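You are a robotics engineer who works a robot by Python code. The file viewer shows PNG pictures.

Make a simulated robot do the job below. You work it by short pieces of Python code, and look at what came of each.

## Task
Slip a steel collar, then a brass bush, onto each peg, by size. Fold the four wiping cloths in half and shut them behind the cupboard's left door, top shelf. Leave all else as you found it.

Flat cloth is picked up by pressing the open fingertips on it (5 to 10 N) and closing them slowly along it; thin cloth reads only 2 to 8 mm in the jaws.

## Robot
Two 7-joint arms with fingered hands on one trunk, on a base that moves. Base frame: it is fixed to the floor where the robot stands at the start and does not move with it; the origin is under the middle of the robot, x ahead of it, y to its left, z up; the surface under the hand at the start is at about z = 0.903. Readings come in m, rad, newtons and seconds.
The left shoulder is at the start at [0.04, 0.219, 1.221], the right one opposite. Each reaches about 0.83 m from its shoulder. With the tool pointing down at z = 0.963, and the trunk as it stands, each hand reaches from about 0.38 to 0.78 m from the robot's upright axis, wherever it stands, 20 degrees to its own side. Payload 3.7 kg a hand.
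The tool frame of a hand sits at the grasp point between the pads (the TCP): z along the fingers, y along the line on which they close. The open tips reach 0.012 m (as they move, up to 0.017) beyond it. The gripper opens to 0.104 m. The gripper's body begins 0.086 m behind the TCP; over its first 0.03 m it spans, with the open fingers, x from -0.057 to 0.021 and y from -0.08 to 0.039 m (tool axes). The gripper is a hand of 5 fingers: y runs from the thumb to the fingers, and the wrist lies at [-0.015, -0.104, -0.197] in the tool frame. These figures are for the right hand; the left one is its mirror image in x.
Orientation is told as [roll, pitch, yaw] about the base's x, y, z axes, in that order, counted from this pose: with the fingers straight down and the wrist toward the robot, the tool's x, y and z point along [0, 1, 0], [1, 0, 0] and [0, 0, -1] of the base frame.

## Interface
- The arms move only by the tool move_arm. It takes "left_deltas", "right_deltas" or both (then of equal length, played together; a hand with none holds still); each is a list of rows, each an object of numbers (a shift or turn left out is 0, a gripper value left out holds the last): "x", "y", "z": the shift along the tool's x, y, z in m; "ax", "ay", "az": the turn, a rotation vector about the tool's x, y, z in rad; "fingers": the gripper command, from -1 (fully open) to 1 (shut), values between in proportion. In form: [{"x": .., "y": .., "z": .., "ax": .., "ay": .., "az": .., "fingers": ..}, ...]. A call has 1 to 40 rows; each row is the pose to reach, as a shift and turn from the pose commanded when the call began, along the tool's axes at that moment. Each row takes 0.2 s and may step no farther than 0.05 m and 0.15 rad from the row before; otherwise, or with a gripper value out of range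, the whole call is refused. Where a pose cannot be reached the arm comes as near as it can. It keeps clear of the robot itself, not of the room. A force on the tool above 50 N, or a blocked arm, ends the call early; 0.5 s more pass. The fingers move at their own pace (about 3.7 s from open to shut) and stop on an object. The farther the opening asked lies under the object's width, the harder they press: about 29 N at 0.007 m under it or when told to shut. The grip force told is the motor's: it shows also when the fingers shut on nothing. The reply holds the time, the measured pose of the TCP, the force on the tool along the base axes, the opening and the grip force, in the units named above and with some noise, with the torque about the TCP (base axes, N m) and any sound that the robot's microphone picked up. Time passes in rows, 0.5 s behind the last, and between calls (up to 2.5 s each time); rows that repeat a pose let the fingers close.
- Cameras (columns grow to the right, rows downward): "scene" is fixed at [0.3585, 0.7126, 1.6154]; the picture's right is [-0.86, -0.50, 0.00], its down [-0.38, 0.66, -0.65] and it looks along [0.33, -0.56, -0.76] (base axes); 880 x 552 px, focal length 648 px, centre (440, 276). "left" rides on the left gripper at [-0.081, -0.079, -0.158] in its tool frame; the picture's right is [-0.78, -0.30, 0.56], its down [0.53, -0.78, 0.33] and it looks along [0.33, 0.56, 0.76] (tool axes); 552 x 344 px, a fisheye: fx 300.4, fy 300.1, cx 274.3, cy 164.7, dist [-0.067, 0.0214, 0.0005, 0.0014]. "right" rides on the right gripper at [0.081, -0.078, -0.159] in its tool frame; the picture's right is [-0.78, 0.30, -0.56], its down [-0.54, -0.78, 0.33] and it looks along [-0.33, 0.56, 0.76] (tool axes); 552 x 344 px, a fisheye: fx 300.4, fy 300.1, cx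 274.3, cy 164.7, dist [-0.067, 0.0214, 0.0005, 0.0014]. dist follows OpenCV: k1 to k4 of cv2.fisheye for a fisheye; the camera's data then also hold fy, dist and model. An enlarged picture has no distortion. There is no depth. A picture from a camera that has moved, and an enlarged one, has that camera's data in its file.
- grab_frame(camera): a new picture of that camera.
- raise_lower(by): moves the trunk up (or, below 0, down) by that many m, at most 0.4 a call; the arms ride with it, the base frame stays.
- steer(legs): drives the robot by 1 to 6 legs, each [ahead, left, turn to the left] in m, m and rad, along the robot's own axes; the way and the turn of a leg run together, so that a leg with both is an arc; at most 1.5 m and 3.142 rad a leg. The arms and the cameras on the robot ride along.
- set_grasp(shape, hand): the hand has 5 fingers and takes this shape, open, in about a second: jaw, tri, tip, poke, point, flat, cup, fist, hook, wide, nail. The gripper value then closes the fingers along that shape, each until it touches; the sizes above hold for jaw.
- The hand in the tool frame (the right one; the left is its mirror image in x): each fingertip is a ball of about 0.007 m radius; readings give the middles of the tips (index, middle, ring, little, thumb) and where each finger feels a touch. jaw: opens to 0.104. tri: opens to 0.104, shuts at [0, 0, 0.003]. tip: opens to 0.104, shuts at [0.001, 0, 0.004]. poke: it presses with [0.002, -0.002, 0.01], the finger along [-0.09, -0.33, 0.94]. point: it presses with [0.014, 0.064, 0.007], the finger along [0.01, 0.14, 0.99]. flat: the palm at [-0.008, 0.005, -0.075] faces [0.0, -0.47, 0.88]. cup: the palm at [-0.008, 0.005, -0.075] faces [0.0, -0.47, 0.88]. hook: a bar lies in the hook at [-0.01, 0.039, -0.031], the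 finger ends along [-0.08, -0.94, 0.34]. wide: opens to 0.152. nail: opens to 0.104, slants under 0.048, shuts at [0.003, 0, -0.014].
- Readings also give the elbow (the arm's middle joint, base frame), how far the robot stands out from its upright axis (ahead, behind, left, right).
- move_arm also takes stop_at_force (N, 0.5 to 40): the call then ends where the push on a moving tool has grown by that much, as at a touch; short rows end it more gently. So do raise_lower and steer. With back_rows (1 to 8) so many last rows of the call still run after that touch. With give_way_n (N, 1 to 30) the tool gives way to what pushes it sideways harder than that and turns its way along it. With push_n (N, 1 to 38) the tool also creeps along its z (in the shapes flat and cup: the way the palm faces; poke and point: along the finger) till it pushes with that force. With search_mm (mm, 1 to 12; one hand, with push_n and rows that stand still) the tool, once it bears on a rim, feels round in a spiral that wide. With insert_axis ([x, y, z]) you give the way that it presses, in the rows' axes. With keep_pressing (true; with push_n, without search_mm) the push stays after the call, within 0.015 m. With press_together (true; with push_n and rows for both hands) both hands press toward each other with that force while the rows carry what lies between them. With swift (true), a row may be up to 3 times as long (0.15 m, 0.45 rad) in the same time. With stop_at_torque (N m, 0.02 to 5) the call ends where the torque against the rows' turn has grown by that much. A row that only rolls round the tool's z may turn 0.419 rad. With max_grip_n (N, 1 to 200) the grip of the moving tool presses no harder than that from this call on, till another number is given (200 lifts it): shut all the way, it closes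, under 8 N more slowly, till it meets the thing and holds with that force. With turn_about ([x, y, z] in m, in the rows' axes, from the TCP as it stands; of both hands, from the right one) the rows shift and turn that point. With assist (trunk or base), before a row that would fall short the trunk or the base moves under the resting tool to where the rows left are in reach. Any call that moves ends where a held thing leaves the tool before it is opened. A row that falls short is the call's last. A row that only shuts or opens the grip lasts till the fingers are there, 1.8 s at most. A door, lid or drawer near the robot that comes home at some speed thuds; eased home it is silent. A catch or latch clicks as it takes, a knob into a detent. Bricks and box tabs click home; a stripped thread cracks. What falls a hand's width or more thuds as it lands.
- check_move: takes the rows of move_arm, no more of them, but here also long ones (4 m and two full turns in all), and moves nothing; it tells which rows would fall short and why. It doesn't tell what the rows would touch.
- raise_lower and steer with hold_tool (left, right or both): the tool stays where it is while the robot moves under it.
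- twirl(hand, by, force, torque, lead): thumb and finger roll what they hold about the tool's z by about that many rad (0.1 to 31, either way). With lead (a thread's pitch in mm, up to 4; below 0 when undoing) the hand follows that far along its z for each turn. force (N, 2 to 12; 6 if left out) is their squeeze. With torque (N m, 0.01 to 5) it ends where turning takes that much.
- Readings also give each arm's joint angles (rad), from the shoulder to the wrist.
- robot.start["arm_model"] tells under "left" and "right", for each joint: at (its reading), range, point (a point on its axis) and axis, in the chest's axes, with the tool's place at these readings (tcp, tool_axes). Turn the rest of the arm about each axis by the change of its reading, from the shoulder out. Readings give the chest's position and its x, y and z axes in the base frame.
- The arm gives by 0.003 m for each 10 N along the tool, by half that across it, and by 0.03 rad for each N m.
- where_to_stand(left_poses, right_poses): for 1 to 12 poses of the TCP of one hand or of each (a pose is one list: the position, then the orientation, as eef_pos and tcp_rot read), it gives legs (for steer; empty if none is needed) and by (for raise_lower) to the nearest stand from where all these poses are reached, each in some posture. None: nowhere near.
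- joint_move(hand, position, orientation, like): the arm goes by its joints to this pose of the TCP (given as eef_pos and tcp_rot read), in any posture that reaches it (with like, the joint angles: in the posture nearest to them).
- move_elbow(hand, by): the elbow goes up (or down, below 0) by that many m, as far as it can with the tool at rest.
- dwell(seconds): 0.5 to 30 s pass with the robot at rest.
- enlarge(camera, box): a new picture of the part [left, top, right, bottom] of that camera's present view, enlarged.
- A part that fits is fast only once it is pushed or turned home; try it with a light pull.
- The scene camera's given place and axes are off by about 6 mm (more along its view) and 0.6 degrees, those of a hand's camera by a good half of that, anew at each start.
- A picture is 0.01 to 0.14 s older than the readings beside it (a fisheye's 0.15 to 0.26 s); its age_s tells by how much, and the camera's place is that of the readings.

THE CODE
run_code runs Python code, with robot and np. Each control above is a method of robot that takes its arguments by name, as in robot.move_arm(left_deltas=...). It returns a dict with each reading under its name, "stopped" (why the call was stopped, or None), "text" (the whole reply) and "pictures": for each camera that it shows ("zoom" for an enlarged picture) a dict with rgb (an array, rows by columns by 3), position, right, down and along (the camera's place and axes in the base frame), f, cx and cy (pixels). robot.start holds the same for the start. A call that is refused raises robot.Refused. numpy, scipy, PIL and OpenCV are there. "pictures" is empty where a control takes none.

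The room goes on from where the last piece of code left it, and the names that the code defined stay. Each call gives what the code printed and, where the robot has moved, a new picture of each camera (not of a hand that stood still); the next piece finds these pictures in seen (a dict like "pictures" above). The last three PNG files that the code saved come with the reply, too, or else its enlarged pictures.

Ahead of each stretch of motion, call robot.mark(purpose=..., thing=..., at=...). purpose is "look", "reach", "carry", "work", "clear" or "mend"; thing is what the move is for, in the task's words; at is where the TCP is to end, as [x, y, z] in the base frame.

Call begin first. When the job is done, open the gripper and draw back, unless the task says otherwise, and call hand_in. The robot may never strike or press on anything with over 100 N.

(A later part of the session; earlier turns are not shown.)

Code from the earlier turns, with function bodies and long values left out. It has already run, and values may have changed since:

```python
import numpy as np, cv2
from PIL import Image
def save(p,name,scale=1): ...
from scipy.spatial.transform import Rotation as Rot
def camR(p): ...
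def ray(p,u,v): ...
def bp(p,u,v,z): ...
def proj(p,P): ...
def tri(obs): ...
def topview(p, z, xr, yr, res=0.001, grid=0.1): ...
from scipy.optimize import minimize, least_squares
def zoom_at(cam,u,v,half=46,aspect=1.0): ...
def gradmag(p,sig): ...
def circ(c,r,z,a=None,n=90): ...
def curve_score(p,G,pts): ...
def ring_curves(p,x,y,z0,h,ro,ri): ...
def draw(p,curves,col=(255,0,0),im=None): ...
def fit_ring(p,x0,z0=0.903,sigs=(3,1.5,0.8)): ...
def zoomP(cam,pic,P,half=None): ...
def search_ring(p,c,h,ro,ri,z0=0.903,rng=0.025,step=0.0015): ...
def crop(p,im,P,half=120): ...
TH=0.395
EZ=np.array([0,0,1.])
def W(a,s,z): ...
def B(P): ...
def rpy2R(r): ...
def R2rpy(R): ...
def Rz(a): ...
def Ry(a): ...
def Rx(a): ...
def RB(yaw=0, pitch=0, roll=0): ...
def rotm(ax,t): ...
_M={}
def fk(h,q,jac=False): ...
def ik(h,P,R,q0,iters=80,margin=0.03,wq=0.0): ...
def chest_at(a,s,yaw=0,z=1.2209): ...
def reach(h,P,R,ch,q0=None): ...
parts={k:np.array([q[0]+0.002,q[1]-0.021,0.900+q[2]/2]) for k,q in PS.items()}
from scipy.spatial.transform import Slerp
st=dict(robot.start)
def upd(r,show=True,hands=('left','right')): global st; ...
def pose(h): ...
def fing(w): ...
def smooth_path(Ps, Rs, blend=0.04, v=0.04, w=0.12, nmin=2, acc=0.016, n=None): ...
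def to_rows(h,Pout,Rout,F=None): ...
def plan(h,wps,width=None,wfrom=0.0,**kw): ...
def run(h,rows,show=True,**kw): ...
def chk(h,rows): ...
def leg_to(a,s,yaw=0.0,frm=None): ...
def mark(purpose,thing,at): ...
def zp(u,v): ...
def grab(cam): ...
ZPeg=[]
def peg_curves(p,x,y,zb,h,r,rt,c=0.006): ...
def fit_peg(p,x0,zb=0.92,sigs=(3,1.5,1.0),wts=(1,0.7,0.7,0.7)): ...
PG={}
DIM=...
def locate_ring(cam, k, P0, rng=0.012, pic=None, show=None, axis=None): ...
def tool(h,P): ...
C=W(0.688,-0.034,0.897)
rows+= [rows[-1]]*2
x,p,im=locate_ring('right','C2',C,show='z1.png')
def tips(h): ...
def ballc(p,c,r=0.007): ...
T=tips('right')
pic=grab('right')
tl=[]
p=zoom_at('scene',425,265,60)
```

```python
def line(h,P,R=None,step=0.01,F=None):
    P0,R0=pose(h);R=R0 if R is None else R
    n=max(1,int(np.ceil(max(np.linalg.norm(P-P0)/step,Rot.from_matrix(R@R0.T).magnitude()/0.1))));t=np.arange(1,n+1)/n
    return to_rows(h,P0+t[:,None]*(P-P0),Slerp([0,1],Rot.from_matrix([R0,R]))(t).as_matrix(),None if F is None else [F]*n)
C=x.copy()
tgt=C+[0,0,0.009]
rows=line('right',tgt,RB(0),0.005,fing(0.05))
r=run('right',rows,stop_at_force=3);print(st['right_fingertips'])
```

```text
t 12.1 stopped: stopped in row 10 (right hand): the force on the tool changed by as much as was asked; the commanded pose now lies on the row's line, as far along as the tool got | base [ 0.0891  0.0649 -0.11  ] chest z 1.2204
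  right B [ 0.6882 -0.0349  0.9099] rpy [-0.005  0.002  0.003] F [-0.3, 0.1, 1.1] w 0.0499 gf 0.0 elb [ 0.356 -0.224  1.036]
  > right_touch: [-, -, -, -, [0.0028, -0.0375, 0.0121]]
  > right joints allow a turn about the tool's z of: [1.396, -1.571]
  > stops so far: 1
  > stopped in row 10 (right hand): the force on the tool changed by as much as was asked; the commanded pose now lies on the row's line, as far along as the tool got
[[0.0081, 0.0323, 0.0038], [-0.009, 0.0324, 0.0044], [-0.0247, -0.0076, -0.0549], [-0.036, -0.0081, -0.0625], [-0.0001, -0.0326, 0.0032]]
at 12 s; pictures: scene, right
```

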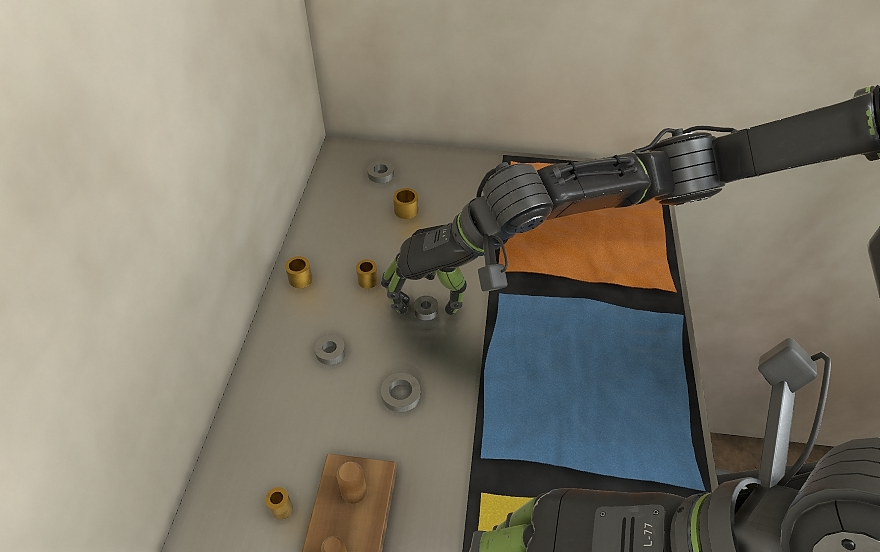

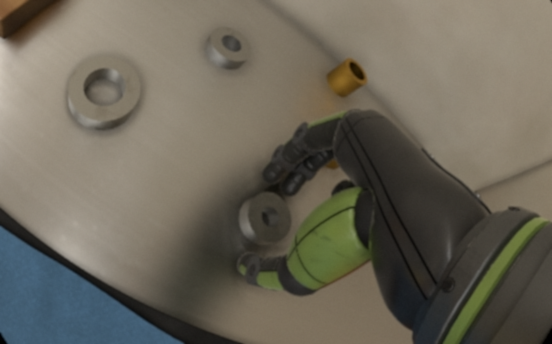

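```python
r=run('right',[dict(z=-0.0005,fingers=1.0),dict(z=-0.0005,fingers=1.0)],max_grip_n=14);print(st['right_fingertips'])
x,p,im=locate_ring('right','C2',C,rng=0.005,show='z1.png');print(B(x),tool('right',x))
```

```text
t 14.0 stopped: None | base [ 0.0891  0.0649 -0.11  ] chest z 1.2204
  right B [ 0.6881 -0.0351  0.9101] rpy [-0.005  0.002  0.003] F [-0.3, -0.1, 1.6] w 0.0254 gf 13.8 elb [ 0.356 -0.224  1.036]
  > right_touch: [[0.0063, 0.0141, 0.0042], [-0.0052, 0.0138, 0.0045], -, -, [0.0009, -0.0189, 0.0041]]
  > right joints allow a turn about the tool's z of: [1.396, -1.571]
  > stops so far: 1
[[0.0094, 0.0184, 0.0039], [-0.0102, 0.0184, 0.0048], [-0.0252, -0.0082, -0.0619], [-0.035, -0.0067, -0.068], [0.0006, -0.0233, 0.0024]]
[ 0.6871 -0.0335  0.8966] [ 0.0017 -0.001   0.0135]
at 14 s; pictures: scene, right, z1.png
```

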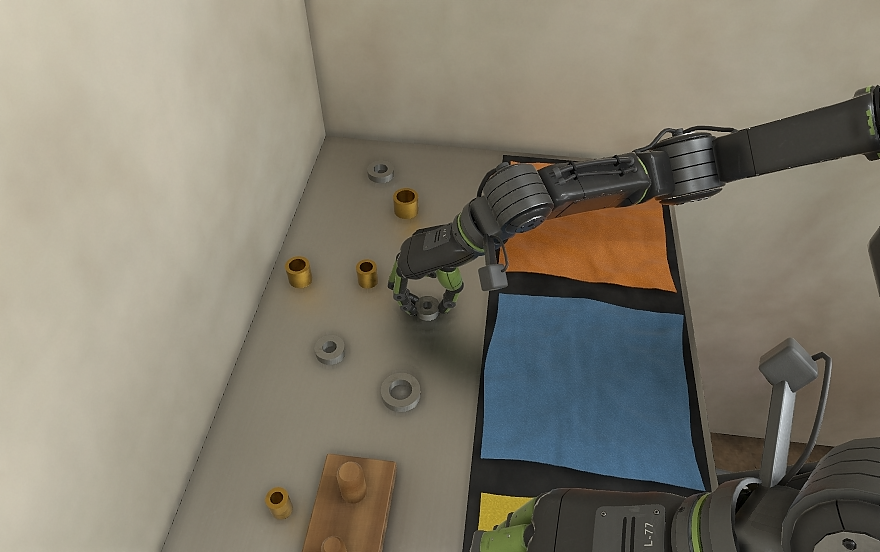

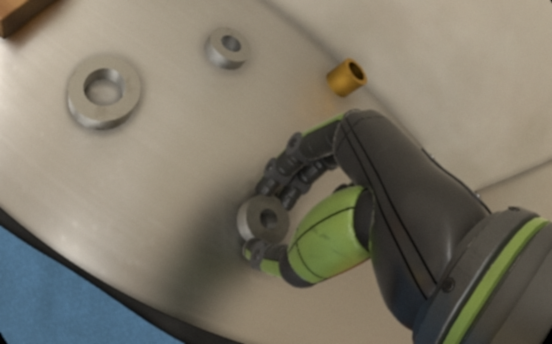

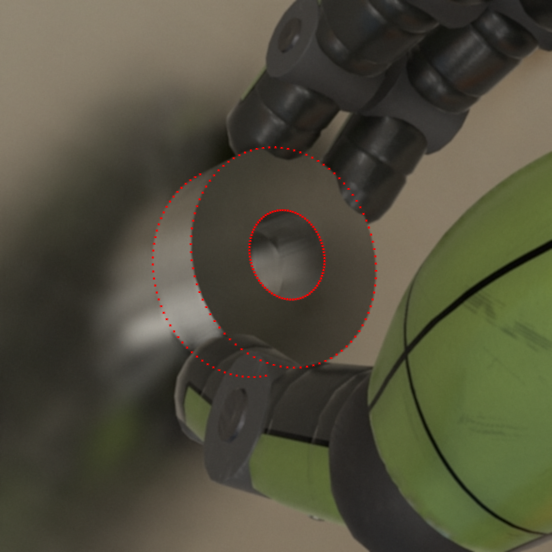

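```python
PEG={4:W(0.728,0.444,0.917),3:W(0.729,0.380,0.917),2:W(0.730,0.310,0.917),1:W(0.731,0.235,0.917)}
mark('carry','steel collar',PEG[4]+[0,0,0.013])
P,R=pose('right')
r=run('right',plan('right',[(P+[0,0,0.10],None)]))
l1=leg_to(0.074,0.15,0.1);P1=W(0.074,0.15,0)
l2=leg_to(0.07,0.17,0.78,frm=(P1[0],P1[1],TH+0.1));print(l1,l2)
r=upd(robot.steer(legs=[l1,l2]))
```

```text
t 15.5 stopped: None | base [ 0.0891  0.0649 -0.11  ] chest z 1.2204
  right B [ 0.6874 -0.0352  1.0109] rpy [-0.007  0.     0.003] F [0.0, 0.0, -1.0] w 0.025 gf 13.7 elb [ 0.382 -0.222  1.077]
  > right_touch: [[0.007, 0.0138, 0.0033], [-0.0055, 0.0142, 0.0043], -, -, [0.0007, -0.0185, 0.003]]
  > right joints allow a turn about the tool's z of: [1.571, -1.571]
  > stops so far: 1
[-0.015590591631719428, 0.08518292357130133, 0.20999999999999996] [0.004995474007030596, 0.020185455872286415, 0.6800000000000002]
t 18.9 stopped: None | base [0.0725 0.1721 0.783 ] chest z 1.2202
  left B [0.1195 0.6944 1.1279] rpy [-0.007  0.002  0.79 ] F [0.0, 0.0, -0.1] w 0.1037 gf 0.0 elb [-0.215  0.627  1.17 ]
  right B [0.5245 0.5741 1.01  ] rpy [-0.003  0.     0.891] F [-0.1, 0.0, -0.8] w 0.0226 gf 14.1 elb [0.479 0.219 1.076]
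  > right_touch: [[0.0066, 0.014, 0.0042], [-0.0067, 0.0132, 0.0044], -, -, [0.0014, -0.0173, 0.0032]]
  > stops so far: 1
at 19 s; pictures: scene, right, left
```

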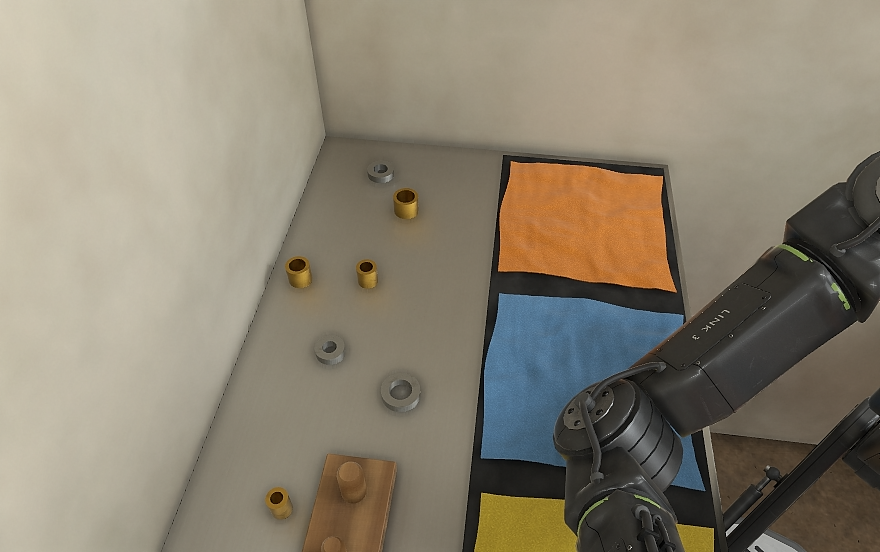

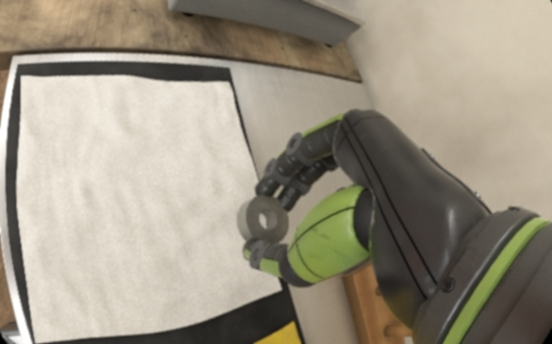

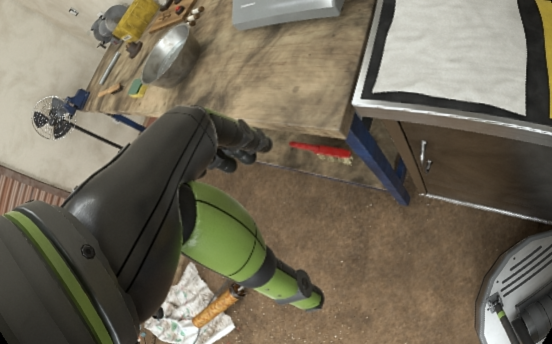

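```python
print(st['right_fingertips'])
L2=grab('left');R2=grab('right');S2=grab('scene')
r=robot.enlarge(camera='left',box=[340,70,552,280]); ZC=r['pictures']['zoom'];save(ZC,'z1.png',1.6)
r=robot.enlarge(camera='left',box=[20,0,260,170]); ZD=r['pictures']['zoom'];save(ZD,'z2.png',1.6)
P,R=pose('right')
x,p,im=locate_ring('right','C2',P+R@[0.0017,-0.001,0.0135],rng=0.004,show='z3.png');print(B(x),tool('right',x))
```

```text
[[0.0094, 0.0184, 0.0039], [-0.0091, 0.0167, 0.0042], [-0.0247, -0.0038, -0.0645], [-0.0368, -0.005, -0.0709], [0.0007, -0.023, 0.0027]]
[0.5225 0.5749 0.9964] [ 0.0021 -0.0006  0.0136]
at 19 s; pictures: z1.png, z2.png, z3.png
```

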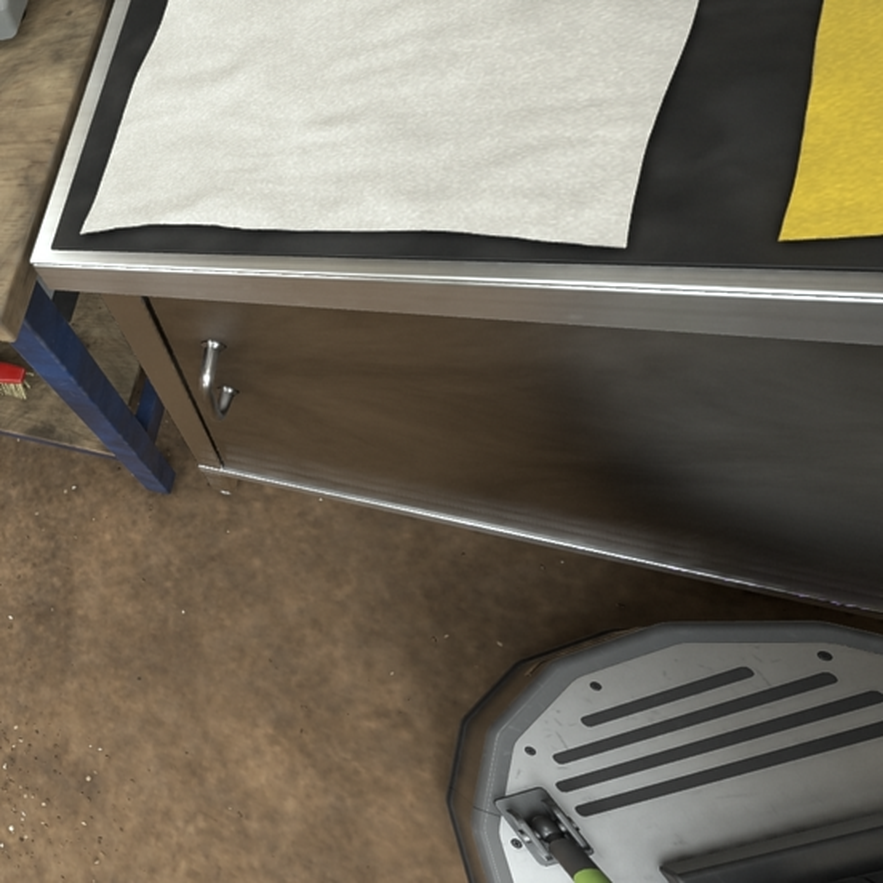

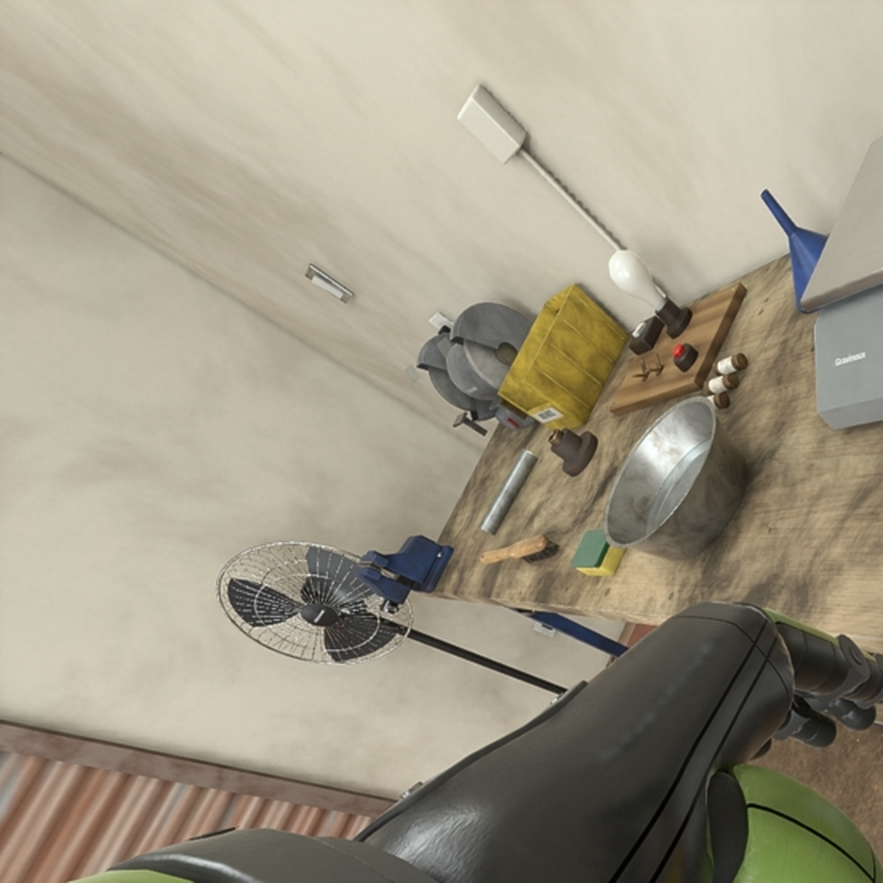

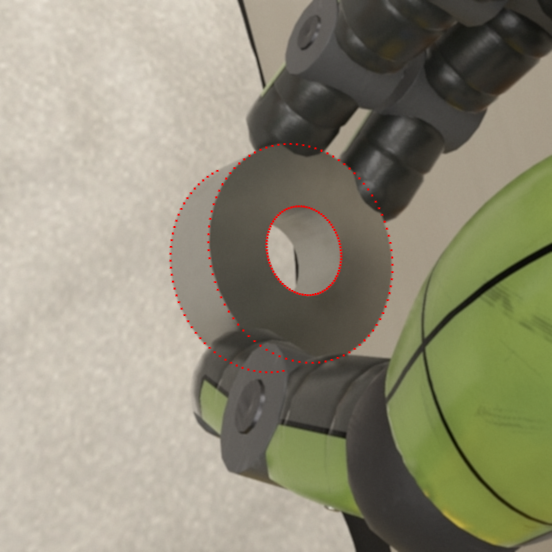

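```python
PD={1:(0.05,0.0139,0.01045),2:(0.05,0.0114,0.00795),3:(0.05,0.0089,0.0055),4:(0.05,0.0064,0.003)}
def locate_peg(cam,i,P0,rng=0.01,pic=None,show=None,fixz=False):
    h,r,rt=PD[i]; pic=grab(cam) if pic is None else pic
    P0=np.asarray(P0,float); d=np.linalg.norm(P0+[0,0,h/2]-pic['position'])
    p=zoomP(cam,pic,P0+[0,0,h/2],int(max(29,300*(r+0.03)/d)))
    wts=(1,0.7,0.7,0.7)
    sc=lambda G,q,k=1:sum(w*curve_score(p,G,c[::k]) for w,c in zip(wts,peg_curves(p,q[0],q[1],q[2],h,r,rt)))
    x=P0.copy()
    if rng:
        G=gradmag(p,2.5);g=np.arange(-rng,rng+1e-9,0.001)
        x=max((P0+[dx,dy,0] for dx in g for dy in g),key=lambda q:sc(G,q,3))
    u=P0+[0,0,h]-p['position'];u/=np.linalg.norm(u); e1=np.cross(u,EZ);e1/=np.linalg.norm(e1);e2=np.cross(u,e1)
    for sg in (2.5,1.5,1.0):
        G=gradmag(p,sg)
        x=minimize(lambda q:-sc(G,q),x,method='Nelder-Mead',options=dict(initial_simplex=np.vstack([x,x+e1*0.0003*sg,x+e2*0.0003*sg,x+u*0.002*sg]),xatol=1e-5,fatol=1e-5)).x
    im=draw(p,peg_curves(p,*x,h,r,rt))
    if show: Image.fromarray(im).save(show)
    return x,p,im
def ring3(p,c,n,h,ro,ri):
    # c: centre of the underside, n: axis
    n=n/np.linalg.norm(n);o=np.array(p['position'])-c;e1=o-n*(o@n);e1/=np.linalg.norm(e1);e2=np.cross(n,e1)
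    cc=lambda r,z,a:c+z*n+r*(np.cos(a)[:,None]*e1+np.sin(a)[:,None]*e2)
    a=np.linspace(0,2*np.pi,90,endpoint=False);out=[cc(ro,h,a),cc(ri,h,a),cc(ro,0,np.linspace(-1.3,1.3,45))]
    return out
def held_ring(h,k,t0,pic=None,n0=None,show=None,rng=0.003):
    hh,ro,ri=DIM[k];P,R=pose(h);pic=grab(h) if pic is None else pic
    c=P+R@np.asarray(t0);d=np.linalg.norm(c-pic['position']);n0=EZ if n0 is None else n0
    p=zoomP(h,pic,c+n0*hh/2,int(max(29,300*(ro+0.022)/d)))
    u=(c-p['position'])/d; e1=np.cross(u,EZ);e1/=np.linalg.norm(e1);e2=np.cross(u,e1)
    def un(q):
        n=n0+np.array([q[3],q[4],0])*10;n/=np.linalg.norm(n);return q[:3]-n*hh,n
    sc=lambda G,q,k_=1:sum(w*curve_score(p,G,cv[::k_]) for w,cv in zip((1,1,0.6),ring3(p,*un(q),hh,ro,ri)))
    x=np.r_[c+n0*hh,0,0]
    if rng:
        G=gradmag(p,3);g=np.arange(-rng,rng+1e-9,0.00075)
        x=max((x+np.r_[e1*a+e2*b,0,0] for a in g for b in g),key=lambda q:sc(G,q,3))
    for sg in (3,1.5,1.0):
        G=gradmag(p,sg)
        S=[x,x+np.r_[e1*0.0003*sg,0,0],x+np.r_[e2*0.0003*sg,0,0],x+np.r_[u*0.0015*sg,0,0],x+np.r_[0,0,0,0.001*sg,0],x+np.r_[0,0,0,0,0.001*sg]]
        x=minimize(lambda q:-sc(G,q),x,method='Nelder-Mead',options=dict(initial_simplex=np.array(S),xatol=1e-5,fatol=1e-5,maxiter=2000)).x
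    c,n=un(x);im=draw(p,ring3(p,c,n,hh,ro,ri))
    if show: Image.fromarray(im).save(show)
    return c,n,im
rows=plan('right',[(PEG[4]+[0,0,0.05+0.035+0.0136],RB(0.3))]);chk('right',rows)
r=run('right',rows)
pic=grab('right')
c,n,im1=held_ring('right','C2',[0.002,-0.0007,0.0136],pic);print('ring',B(c),tool('right',c),'axis',B(n))
x,p,im2=locate_peg('right',4,PEG[4],pic=pic);print('peg',B(x),'diff',B(x-c))
Image.fromarray(np.hstack([im1,im2])).save('z1.png')
```

```text
9 rows: every row is in reach
right fingertips at the last pose, as now bent (base frame): [[0.509, 0.708, 1.011], [0.52, 0.694, 1.011], [0.514, 0.668, 1.08], [0.521, 0.658, 1.086], [0.483, 0.676, 1.012]]
t 21.3 stopped: None | base [0.0725 0.1721 0.785 ] chest z 1.2198
  right B [0.7283 0.444  1.0158] rpy [-0.004  0.004  0.305] F [-0.1, 0.1, -0.7] w 0.0218 gf 13.8 elb [0.528 0.149 1.095]
  > right_touch: [[0.007, 0.0141, 0.0032], [-0.0064, 0.0141, 0.0041], -, -, [-0.0002, -0.0189, 0.0027]]
  > right joints allow a turn about the tool's z of: [1.047, -1.571]
  > stops so far: 1
ring [0.7269 0.445  1.0017] [ 0.0015 -0.001   0.0141] axis [ 0.0098 -0.0162  0.9998]
peg [0.7279 0.4481 0.9184] diff [ 0.001   0.0031 -0.0833]
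at 21 s; pictures: scene, right, z1.png
```

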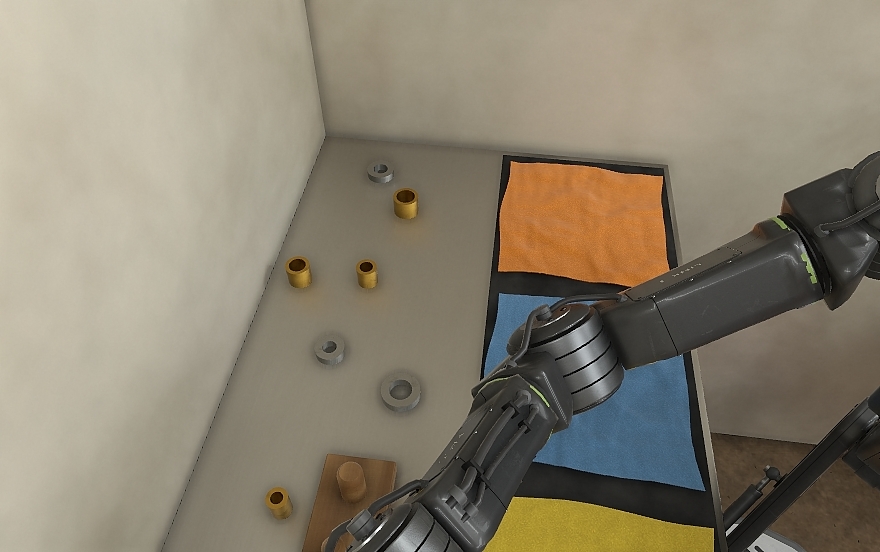

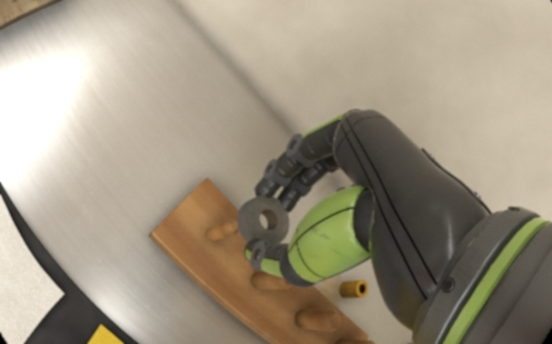

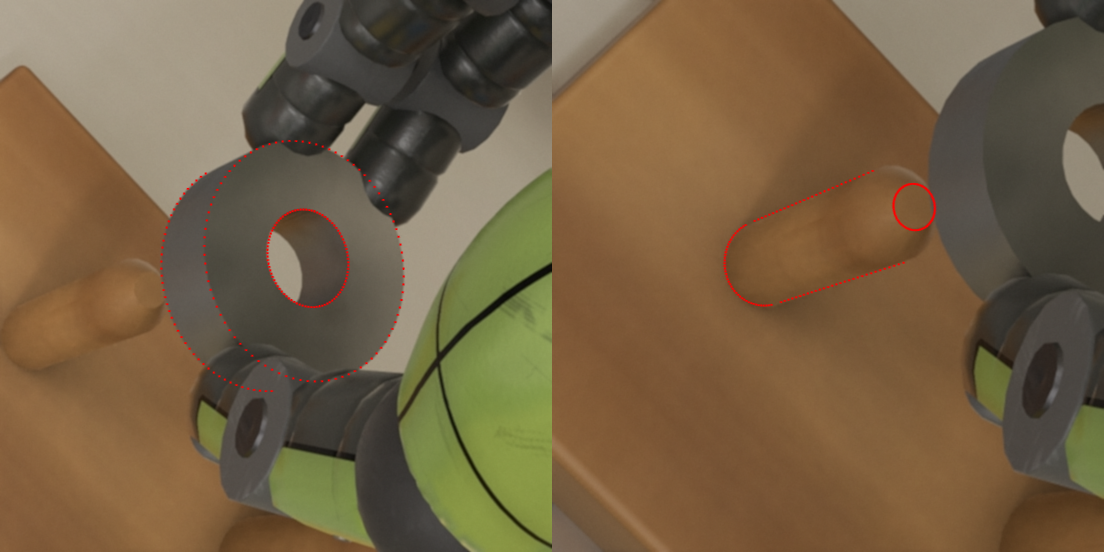

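```python
def down_rows(h,dxy,z1,z2,R=None,step=0.005):
    # shift sideways while sinking to z1, then straight down to z2
    P0,R0=pose(h);R=R0 if R is None else R
    n1=max(2,int(np.ceil(max((P0[2]-z1),np.linalg.norm(dxy[:2]))/step)));n2=int(np.ceil((z1-z2)/step))
    t=np.arange(1,n1+1)/n1;e=1-(1-t)**2
    A=np.stack([P0[0]+dxy[0]*e,P0[1]+dxy[1]*e,P0[2]+(z1-P0[2])*t],1)
    Bq=np.stack([np.full(n2,A[-1,0]),np.full(n2,A[-1,1]),z1+(z2-z1)*np.arange(1,n2+1)/n2],1)
    Rs=Slerp([0,1],Rot.from_matrix([R0,R]))(np.r_[e,np.ones(n2)]).as_matrix()
    return to_rows(h,np.vstack([A,Bq]),Rs)
PEG[4]=x.copy()
P,R=pose('right');dz=P[2]-c[2]
mark('carry','steel collar',[P[0]+(x-c)[0],P[1]+(x-c)[1],x[2]+dz])
rows=down_rows('right',x-c,x[2]+0.05+dz+0.008,x[2]+dz-0.003)
r=run('right',rows,stop_at_force=5)
p=zoomP('right',grab('right'),pose('right')[0],70);save(p,'z1.png')
```

```text
t 25.9 stopped: stopped in row 19 (right hand): the force on the tool changed by as much as was asked; the commanded pose now lies on the row's line, as far along as the tool got | base [0.0725 0.1721 0.785 ] chest z 1.2198
  right B [0.7298 0.4483 0.9328] rpy [0.005 0.002 0.296] F [0.5, -0.1, 0.4] w 0.0234 gf 13.6 elb [0.512 0.143 1.061]
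  > right_touch: [[0.006, 0.0138, 0.004], [-0.0063, 0.0128, 0.003], -, -, [-0.0001, -0.0184, 0.0036]]
  > right joints allow a turn about the tool's z of: [1.047, -1.571]
  > stops so far: 1
  > stopped in row 19 (right hand): the force on the tool changed by as much as was asked; the commanded pose now lies on the row's line, as far along as the tool got
at 26 s; pictures: scene, right, z1.png
```

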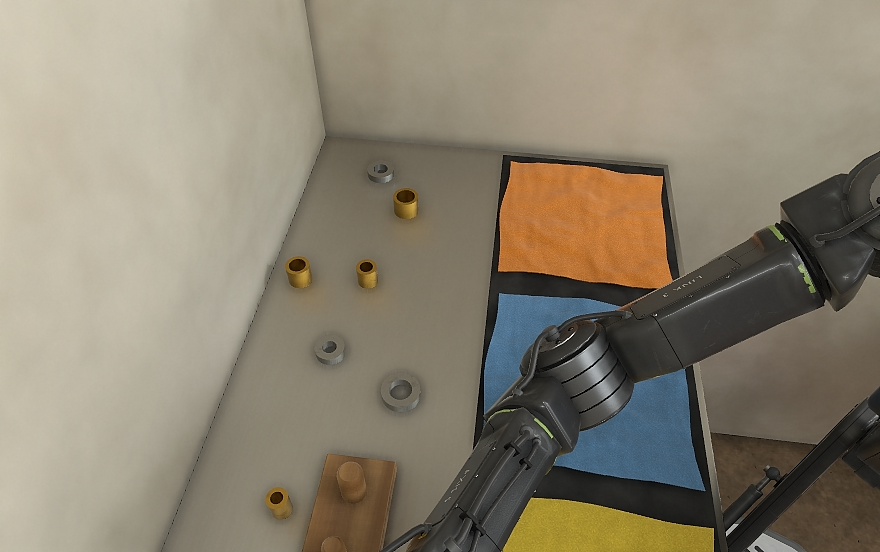

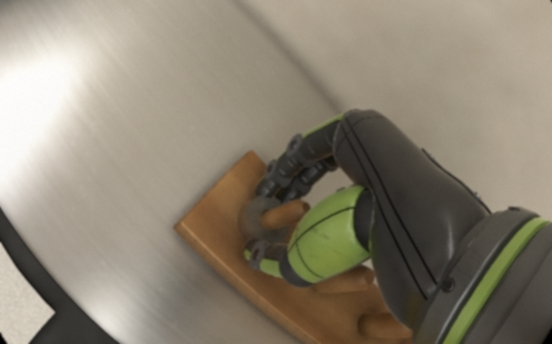

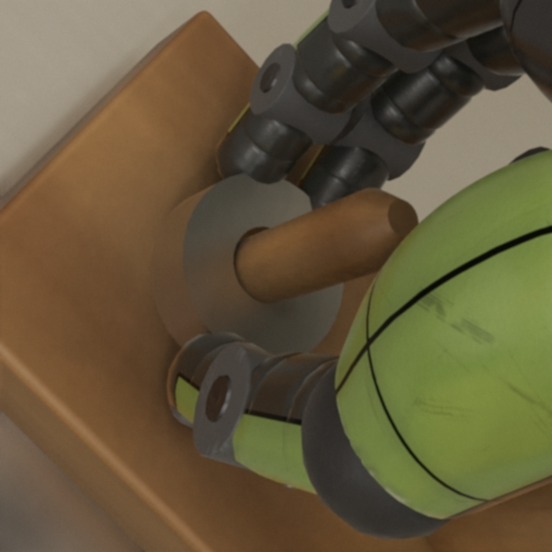

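```python
ZT=0.898
LOC={'B4':W(0.807,0.259,ZT),'C3':W(0.802,0.050,ZT),'B3':W(0.779,-0.076,ZT),'B2':W(0.876,-0.066,ZT),'C4':W(0.700,0.099,ZT),'B1':W(0.747,-0.227,ZT),'C1':W(0.803,-0.307,ZT)}
def release(h,thing,w):
    P,R=pose(h);mark('clear',thing,P)
    return run(h,[dict(fingers=fing(w))],show=False)
def name(k): return 'steel collar' if k[0]=='C' else 'brass bush'
def go_over(k,R,w,zup=1.0,hover=0.062,via=()):
    h='right';P,R0=pose(h);C=LOC[k]
    mark('reach',name(k),C+[0,0,0.013 if k[0]=='C' else 0.024])
    d=C-P;d[2]=0;u=d/np.linalg.norm(d)
    wps=[(np.r_[P[:2],zup+0.006],R0)]+list(via)+[(np.r_[(C-u*0.015)[:2],zup],R),(C+[0,0,hover],R)]
    rows=plan(h,wps,width=w,wfrom=0.07,blend=0.025);t=robot.check_move(right_deltas=rows)['text'].split('\n')[0]
    assert t.startswith('every row'),t
    run(h,rows)
    x,p,im=locate_ring(h,k,C,rng=0.008,show='z1.png');print(k,B(x),'tool',tool(h,x));LOC[k]=x
release('right','steel collar',0.046)
go_over('B4',RB(0.7),0.044,hover=0.07)
```

```text
t 30.4 stopped: None | base [0.0725 0.1721 0.785 ] chest z 1.2204
  right B [0.8077 0.26   0.9679] rpy [-0.007  0.     0.708] F [-0.2, 0.0, 0.1] w 0.0433 gf 0.1 elb [ 0.533 -0.014  1.081]
  > right joints allow a turn about the tool's z of: [2.094, -1.047]
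  > stops so far: 1
B4 [0.8039 0.2625 0.8983] tool [ 0.0049 -0.0013  0.0695]
at 30 s; pictures: scene, right, z1.png
```

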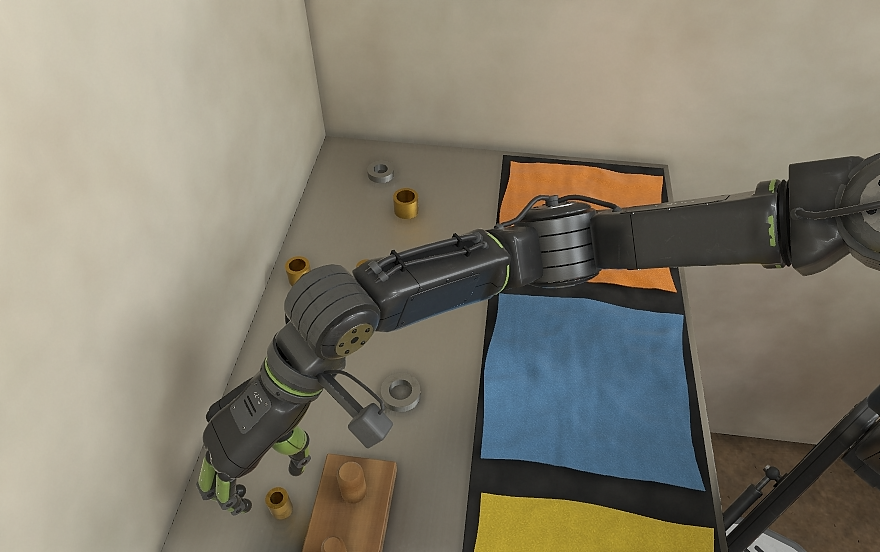

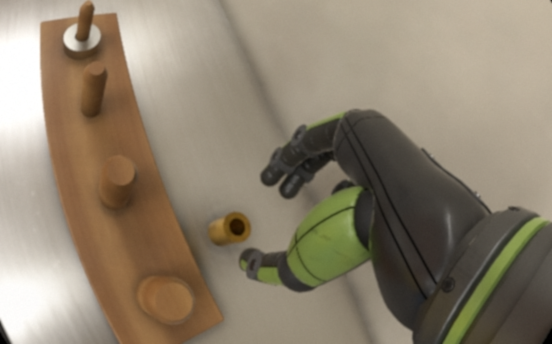

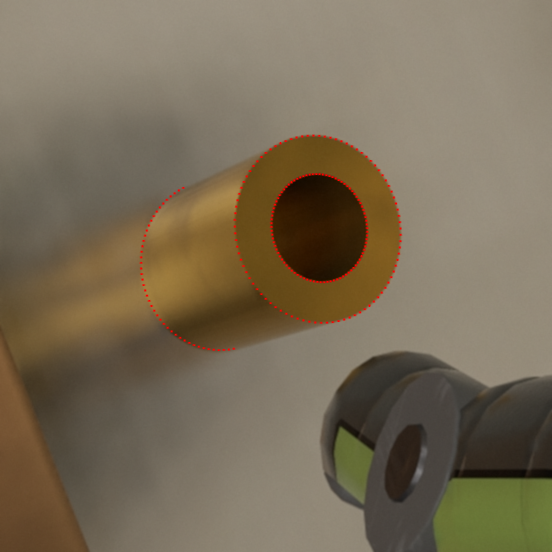

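```python
for i in (1,2,3):
    x,p,im=locate_peg('right',i,PEG[i]+[0,0.003,0.001]);print(i,B(x));PEG[i]=x
TOFF=np.array([0.0012,-0.001,0])
def pick(k,R,grip,dz):
    h='right';C=LOC[k];P,R0=pose(h);T=C-R@TOFF+[0,0,dz]
    d=T-P
    rows=plan(h,[(np.r_[T[:2],max(C[2]+DIM[k][0]+0.016,T[2]+0.01)],R),(T,R)],v=0.02,acc=0.008,blend=0.008)
    r=run(h,rows,show=False)
    if r['stopped']: upd(r);raise Exception('stop')
    r=run(h,[dict(fingers=1.0),dict(fingers=1.0)],max_grip_n=grip)
    return tool(h,C)
def carry(k,i,R,t0,zup=None,via=(),gap=None):
    h='right';P,R0=pose(h);hh,ro,ri=DIM[k]
    if gap is None: gap=(ro+PD[i][2])/0.65+0.004
    T=PEG[i]+[0,0,0.05+gap]-R@t0
    mark('carry',name(k),PEG[i]+[0,0,0 if k[0]=='C' else 0.012]-R@t0)
    zup=T[2] if zup is None else zup
    rows=plan(h,[(np.r_[P[:2],zup],R0)]+list(via)+[(T,R)],blend=0.05);t=robot.check_move(right_deltas=rows)['text'].split('\n')[0]
    assert t.startswith('every row'),t
    run(h,rows)
    return measure(k,i,t0)
def measure(k,i,t0):
    h='right';pic=grab(h)
    c,n,im1=held_ring(h,k,t0,pic);print('ring',B(c),tool(h,c),'axis',B(n))
    x,p,im2=locate_peg(h,i,PEG[i],pic=pic,rng=0.005);print('peg',B(x),'was',B(PEG[i]),'diff',B(x-c))
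    Image.fromarray(np.hstack([im1,im2])).save('z1.png')
    return c,n,x
t0=pick('B4',RB(0.7),10,0.022);print(t0)
c,n,x=carry('B4',4,RB(0.5),t0)
```

```text
1 [0.7263 0.2408 0.9197]
2 [0.7258 0.3157 0.9198]
3 [0.7253 0.3853 0.9193]
t 33.8 stopped: None | base [0.0725 0.1721 0.785 ] chest z 1.2204
  right B [0.8055 0.2623 0.9204] rpy [ 0.001 -0.004  0.699] F [-0.1, 0.0, 0.1] w 0.0164 gf 10.0 elb [ 0.523 -0.016  1.063]
  > right_touch: [[0.0048, 0.0082, 0.0041], [-0.0087, 0.0113, 0.0035], -, -, [-0.0003, -0.0116, 0.0028]]
  > right joints allow a turn about the tool's z of: [1.92, -1.047]
  > stops so far: 1
[ 0.0011 -0.0012  0.0221]
t 36.9 stopped: None | base [0.0725 0.1721 0.785 ] chest z 1.2203
  right B [0.7303 0.4476 1.0173] rpy [ 0.002 -0.002  0.502] F [-0.2, 0.1, -0.7] w 0.0172 gf 10.2 elb [0.531 0.14  1.094]
  > right_touch: [[0.0049, 0.0078, 0.0032], [-0.0078, 0.0112, 0.0042], -, -, [-0.0007, -0.0106, 0.0033]]
  > right joints allow a turn about the tool's z of: [1.222, -1.396]
  > stops so far: 1
ring [0.7312 0.4463 0.9946] [-0.0017  0.0001  0.0227] axis [ 0.0214 -0.0126  0.9997]
peg [0.7285 0.4466 0.9265] was [0.7279 0.4481 0.9184] diff [-0.0027  0.0003 -0.068 ]
at 37 s; pictures: scene, right, z1.png
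```

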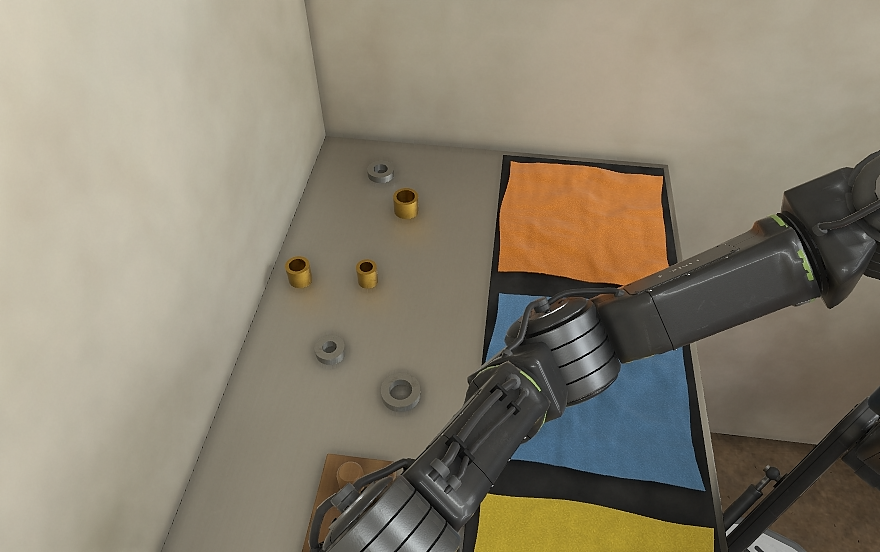

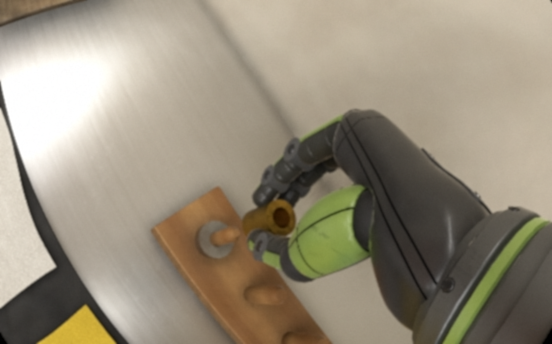

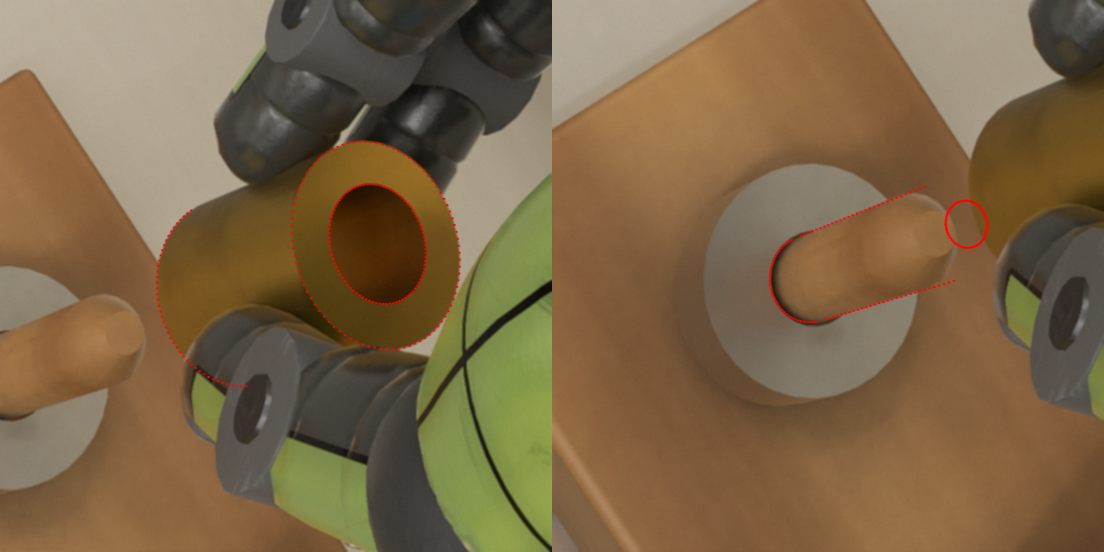

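```python
COL={1:'C4',2:'C1',3:'C3',4:'C2'};HAS=set([4])
def locate_peg(cam,i,P0,rng=0.01,pic=None,show=None):
    h,r,rt=PD[i]; pic=grab(cam) if pic is None else pic
    P0=np.asarray(P0,float); d=np.linalg.norm(P0+[0,0,h/2]-pic['position'])
    p=zoomP(cam,pic,P0+[0,0,h/2],int(max(29,300*(r+0.034)/d)))
    if i in HAS:
        hc,ro,ri=DIM[COL[i]];o=p['position'];a0=np.arctan2(o[1]-P0[1],o[0]-P0[0])
        cur=lambda q:peg_curves(p,q[0],q[1],q[2]+hc,h-hc,r+0.0002,rt)+[circ(q,ro,q[2]+hc,a0+np.linspace(-2.2,2.2,70))]
        wts=(1,0.5,0.5,0.5,1)
    else:
        cur=lambda q:peg_curves(p,q[0],q[1],q[2],h,r,rt);wts=(1,0.7,0.7,0.7)
    sc=lambda G,q,k=1:sum(w*curve_score(p,G,c[::k]) for w,c in zip(wts,cur(q)))
    x=P0.copy()
    if rng:
        G=gradmag(p,2.5);g=np.arange(-rng,rng+1e-9,0.0007)
        x=max((P0+[dx,dy,0] for dx in g for dy in g),key=lambda q:sc(G,q,3))
    u=P0+[0,0,h]-p['position'];u/=np.linalg.norm(u); e1=np.cross(u,EZ);e1/=np.linalg.norm(e1);e2=np.cross(u,e1)
    for sg in (2.0,1.4,1.0):
        G=gradmag(p,sg)
        x=minimize(lambda q:-sc(G,q),x,method='Nelder-Mead',options=dict(initial_simplex=np.vstack([x,x+e1*0.0002*sg,x+e2*0.0002*sg,x+u*0.001*sg]),xatol=1e-5,fatol=1e-5)).x
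    im=draw(p,cur(x))
    if show: Image.fromarray(im).save(show)
    return x,p,im
c,n,x=measure('B4',4,t0)
```

```text
ring [0.731  0.4462 0.9947] [-0.0016 -0.0001  0.0226] axis [ 0.0248 -0.0106  0.9996]
peg [0.727 0.447 0.919] was [0.7279 0.4481 0.9184] diff [-0.0041  0.0008 -0.0757]
at 37 s; pictures: z1.png
```

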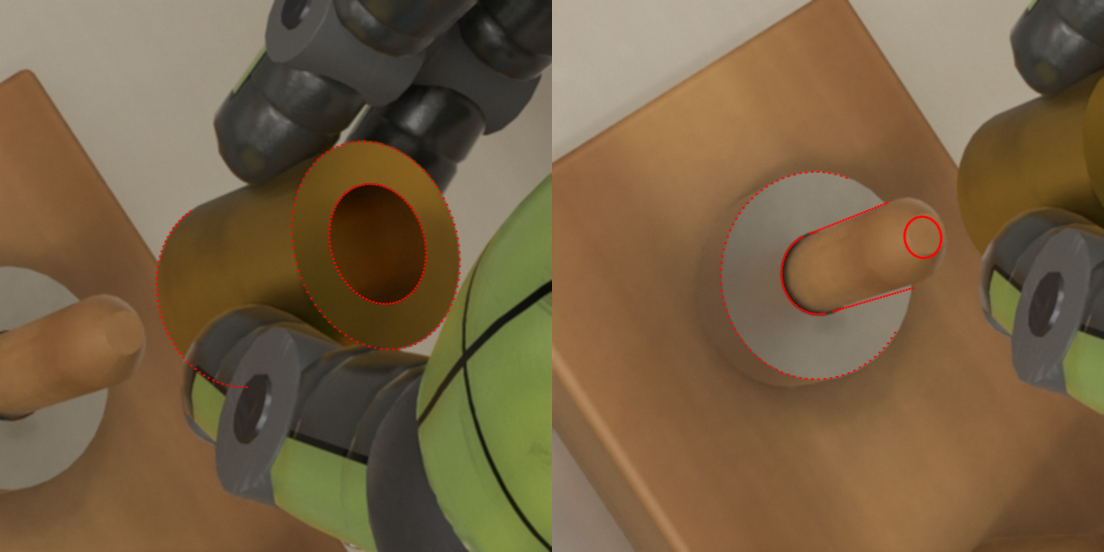

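```python
def insert(k,i,c,n,x,gain=0.5,force=5):
    h='right';P,R=pose(h);hh=DIM[k][0];PEG[i]=x.copy()
    ax=np.cross(n,EZ)*gain;Rn=Rot.from_rotvec(ax).as_matrix()@R
    t=R.T@(c+n*hh*0.3-P)   # a point of the bore, in the tool frame
    tb=R.T@(c-P)
    seat=x[2]+(0.012 if k[0]=='B' else 0)
    T=np.r_[(x-Rn@t)[:2],seat-(Rn@tb)[2]]
    mark('carry',name(k),T)
    rows=down_rows(h,T-P,T[2]+(x[2]+0.05-seat)+0.007,T[2]-0.003,Rn)
    r=run(h,rows,stop_at_force=force)
    left=pose(h)[0][2]-T[2];print('above the seat by %.1f mm'%(left*1e3))
    p=zoomP(h,grab(h),pose(h)[0],70);save(p,'z2.png')
    if k[0]=='C': HAS.add(i)
    return left
left=insert('B4',4,c,n,x)
```

```text
t 40.6 stopped: stopped in row 14 (right hand): the force on the tool changed by as much as was asked; the commanded pose now lies on the row's line, as far along as the tool got | base [0.0725 0.1721 0.785 ] chest z 1.2202
  right B [0.7254 0.4491 0.9541] rpy [-0.009 -0.007  0.498] F [-0.5, 2.0, 1.1] w 0.0152 gf 9.8 elb [0.52  0.129 1.067]
  > right_touch: [[0.0046, 0.009, 0.0034], [-0.0073, 0.0125, 0.0036], -, -, [-0.0011, -0.0118, 0.0026]]
  > right joints allow a turn about the tool's z of: [1.222, -1.396]
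  > stops so far: 1
  > stopped in row 14 (right hand): the force on the tool changed by as much as was asked; the commanded pose now lies on the row's line, as far along as the tool got
above the seat by 0.5 mm
at 41 s; pictures: scene, right, z2.png
```

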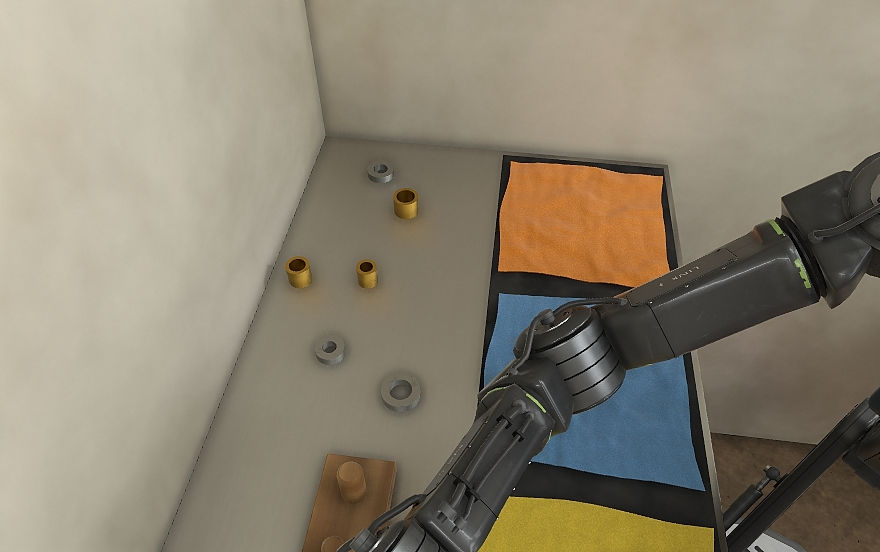

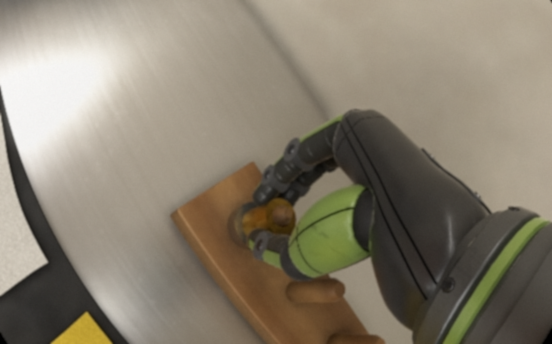

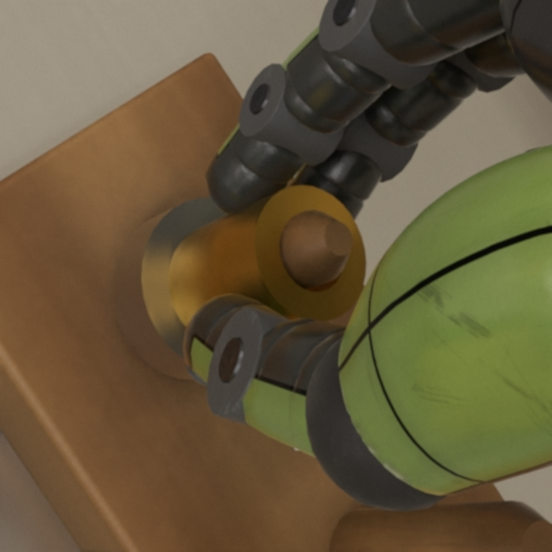

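```python
release('right','brass bush',0.040)
for k in LOC:
    if k!='B4': LOC[k]=LOC[k]+W(-0.003,0.003,0)
go_over('C3',RB(0.1),0.056,hover=0.055)
```

```text
t 46.1 stopped: None | base [0.0725 0.1721 0.785 ] chest z 1.2209
  right B [0.8002 0.0535 0.9529] rpy [ 0.    -0.002  0.102] F [0.0, 0.0, -0.1] w 0.0534 gf 0.1 elb [ 0.471 -0.152  1.098]
  > right joints allow a turn about the tool's z of: [1.222, -1.92]
  > stops so far: 1
C3 [0.8024 0.0544 0.8976] tool [0.0007 0.0022 0.0553]
at 46 s; pictures: scene, right, z1.png
```

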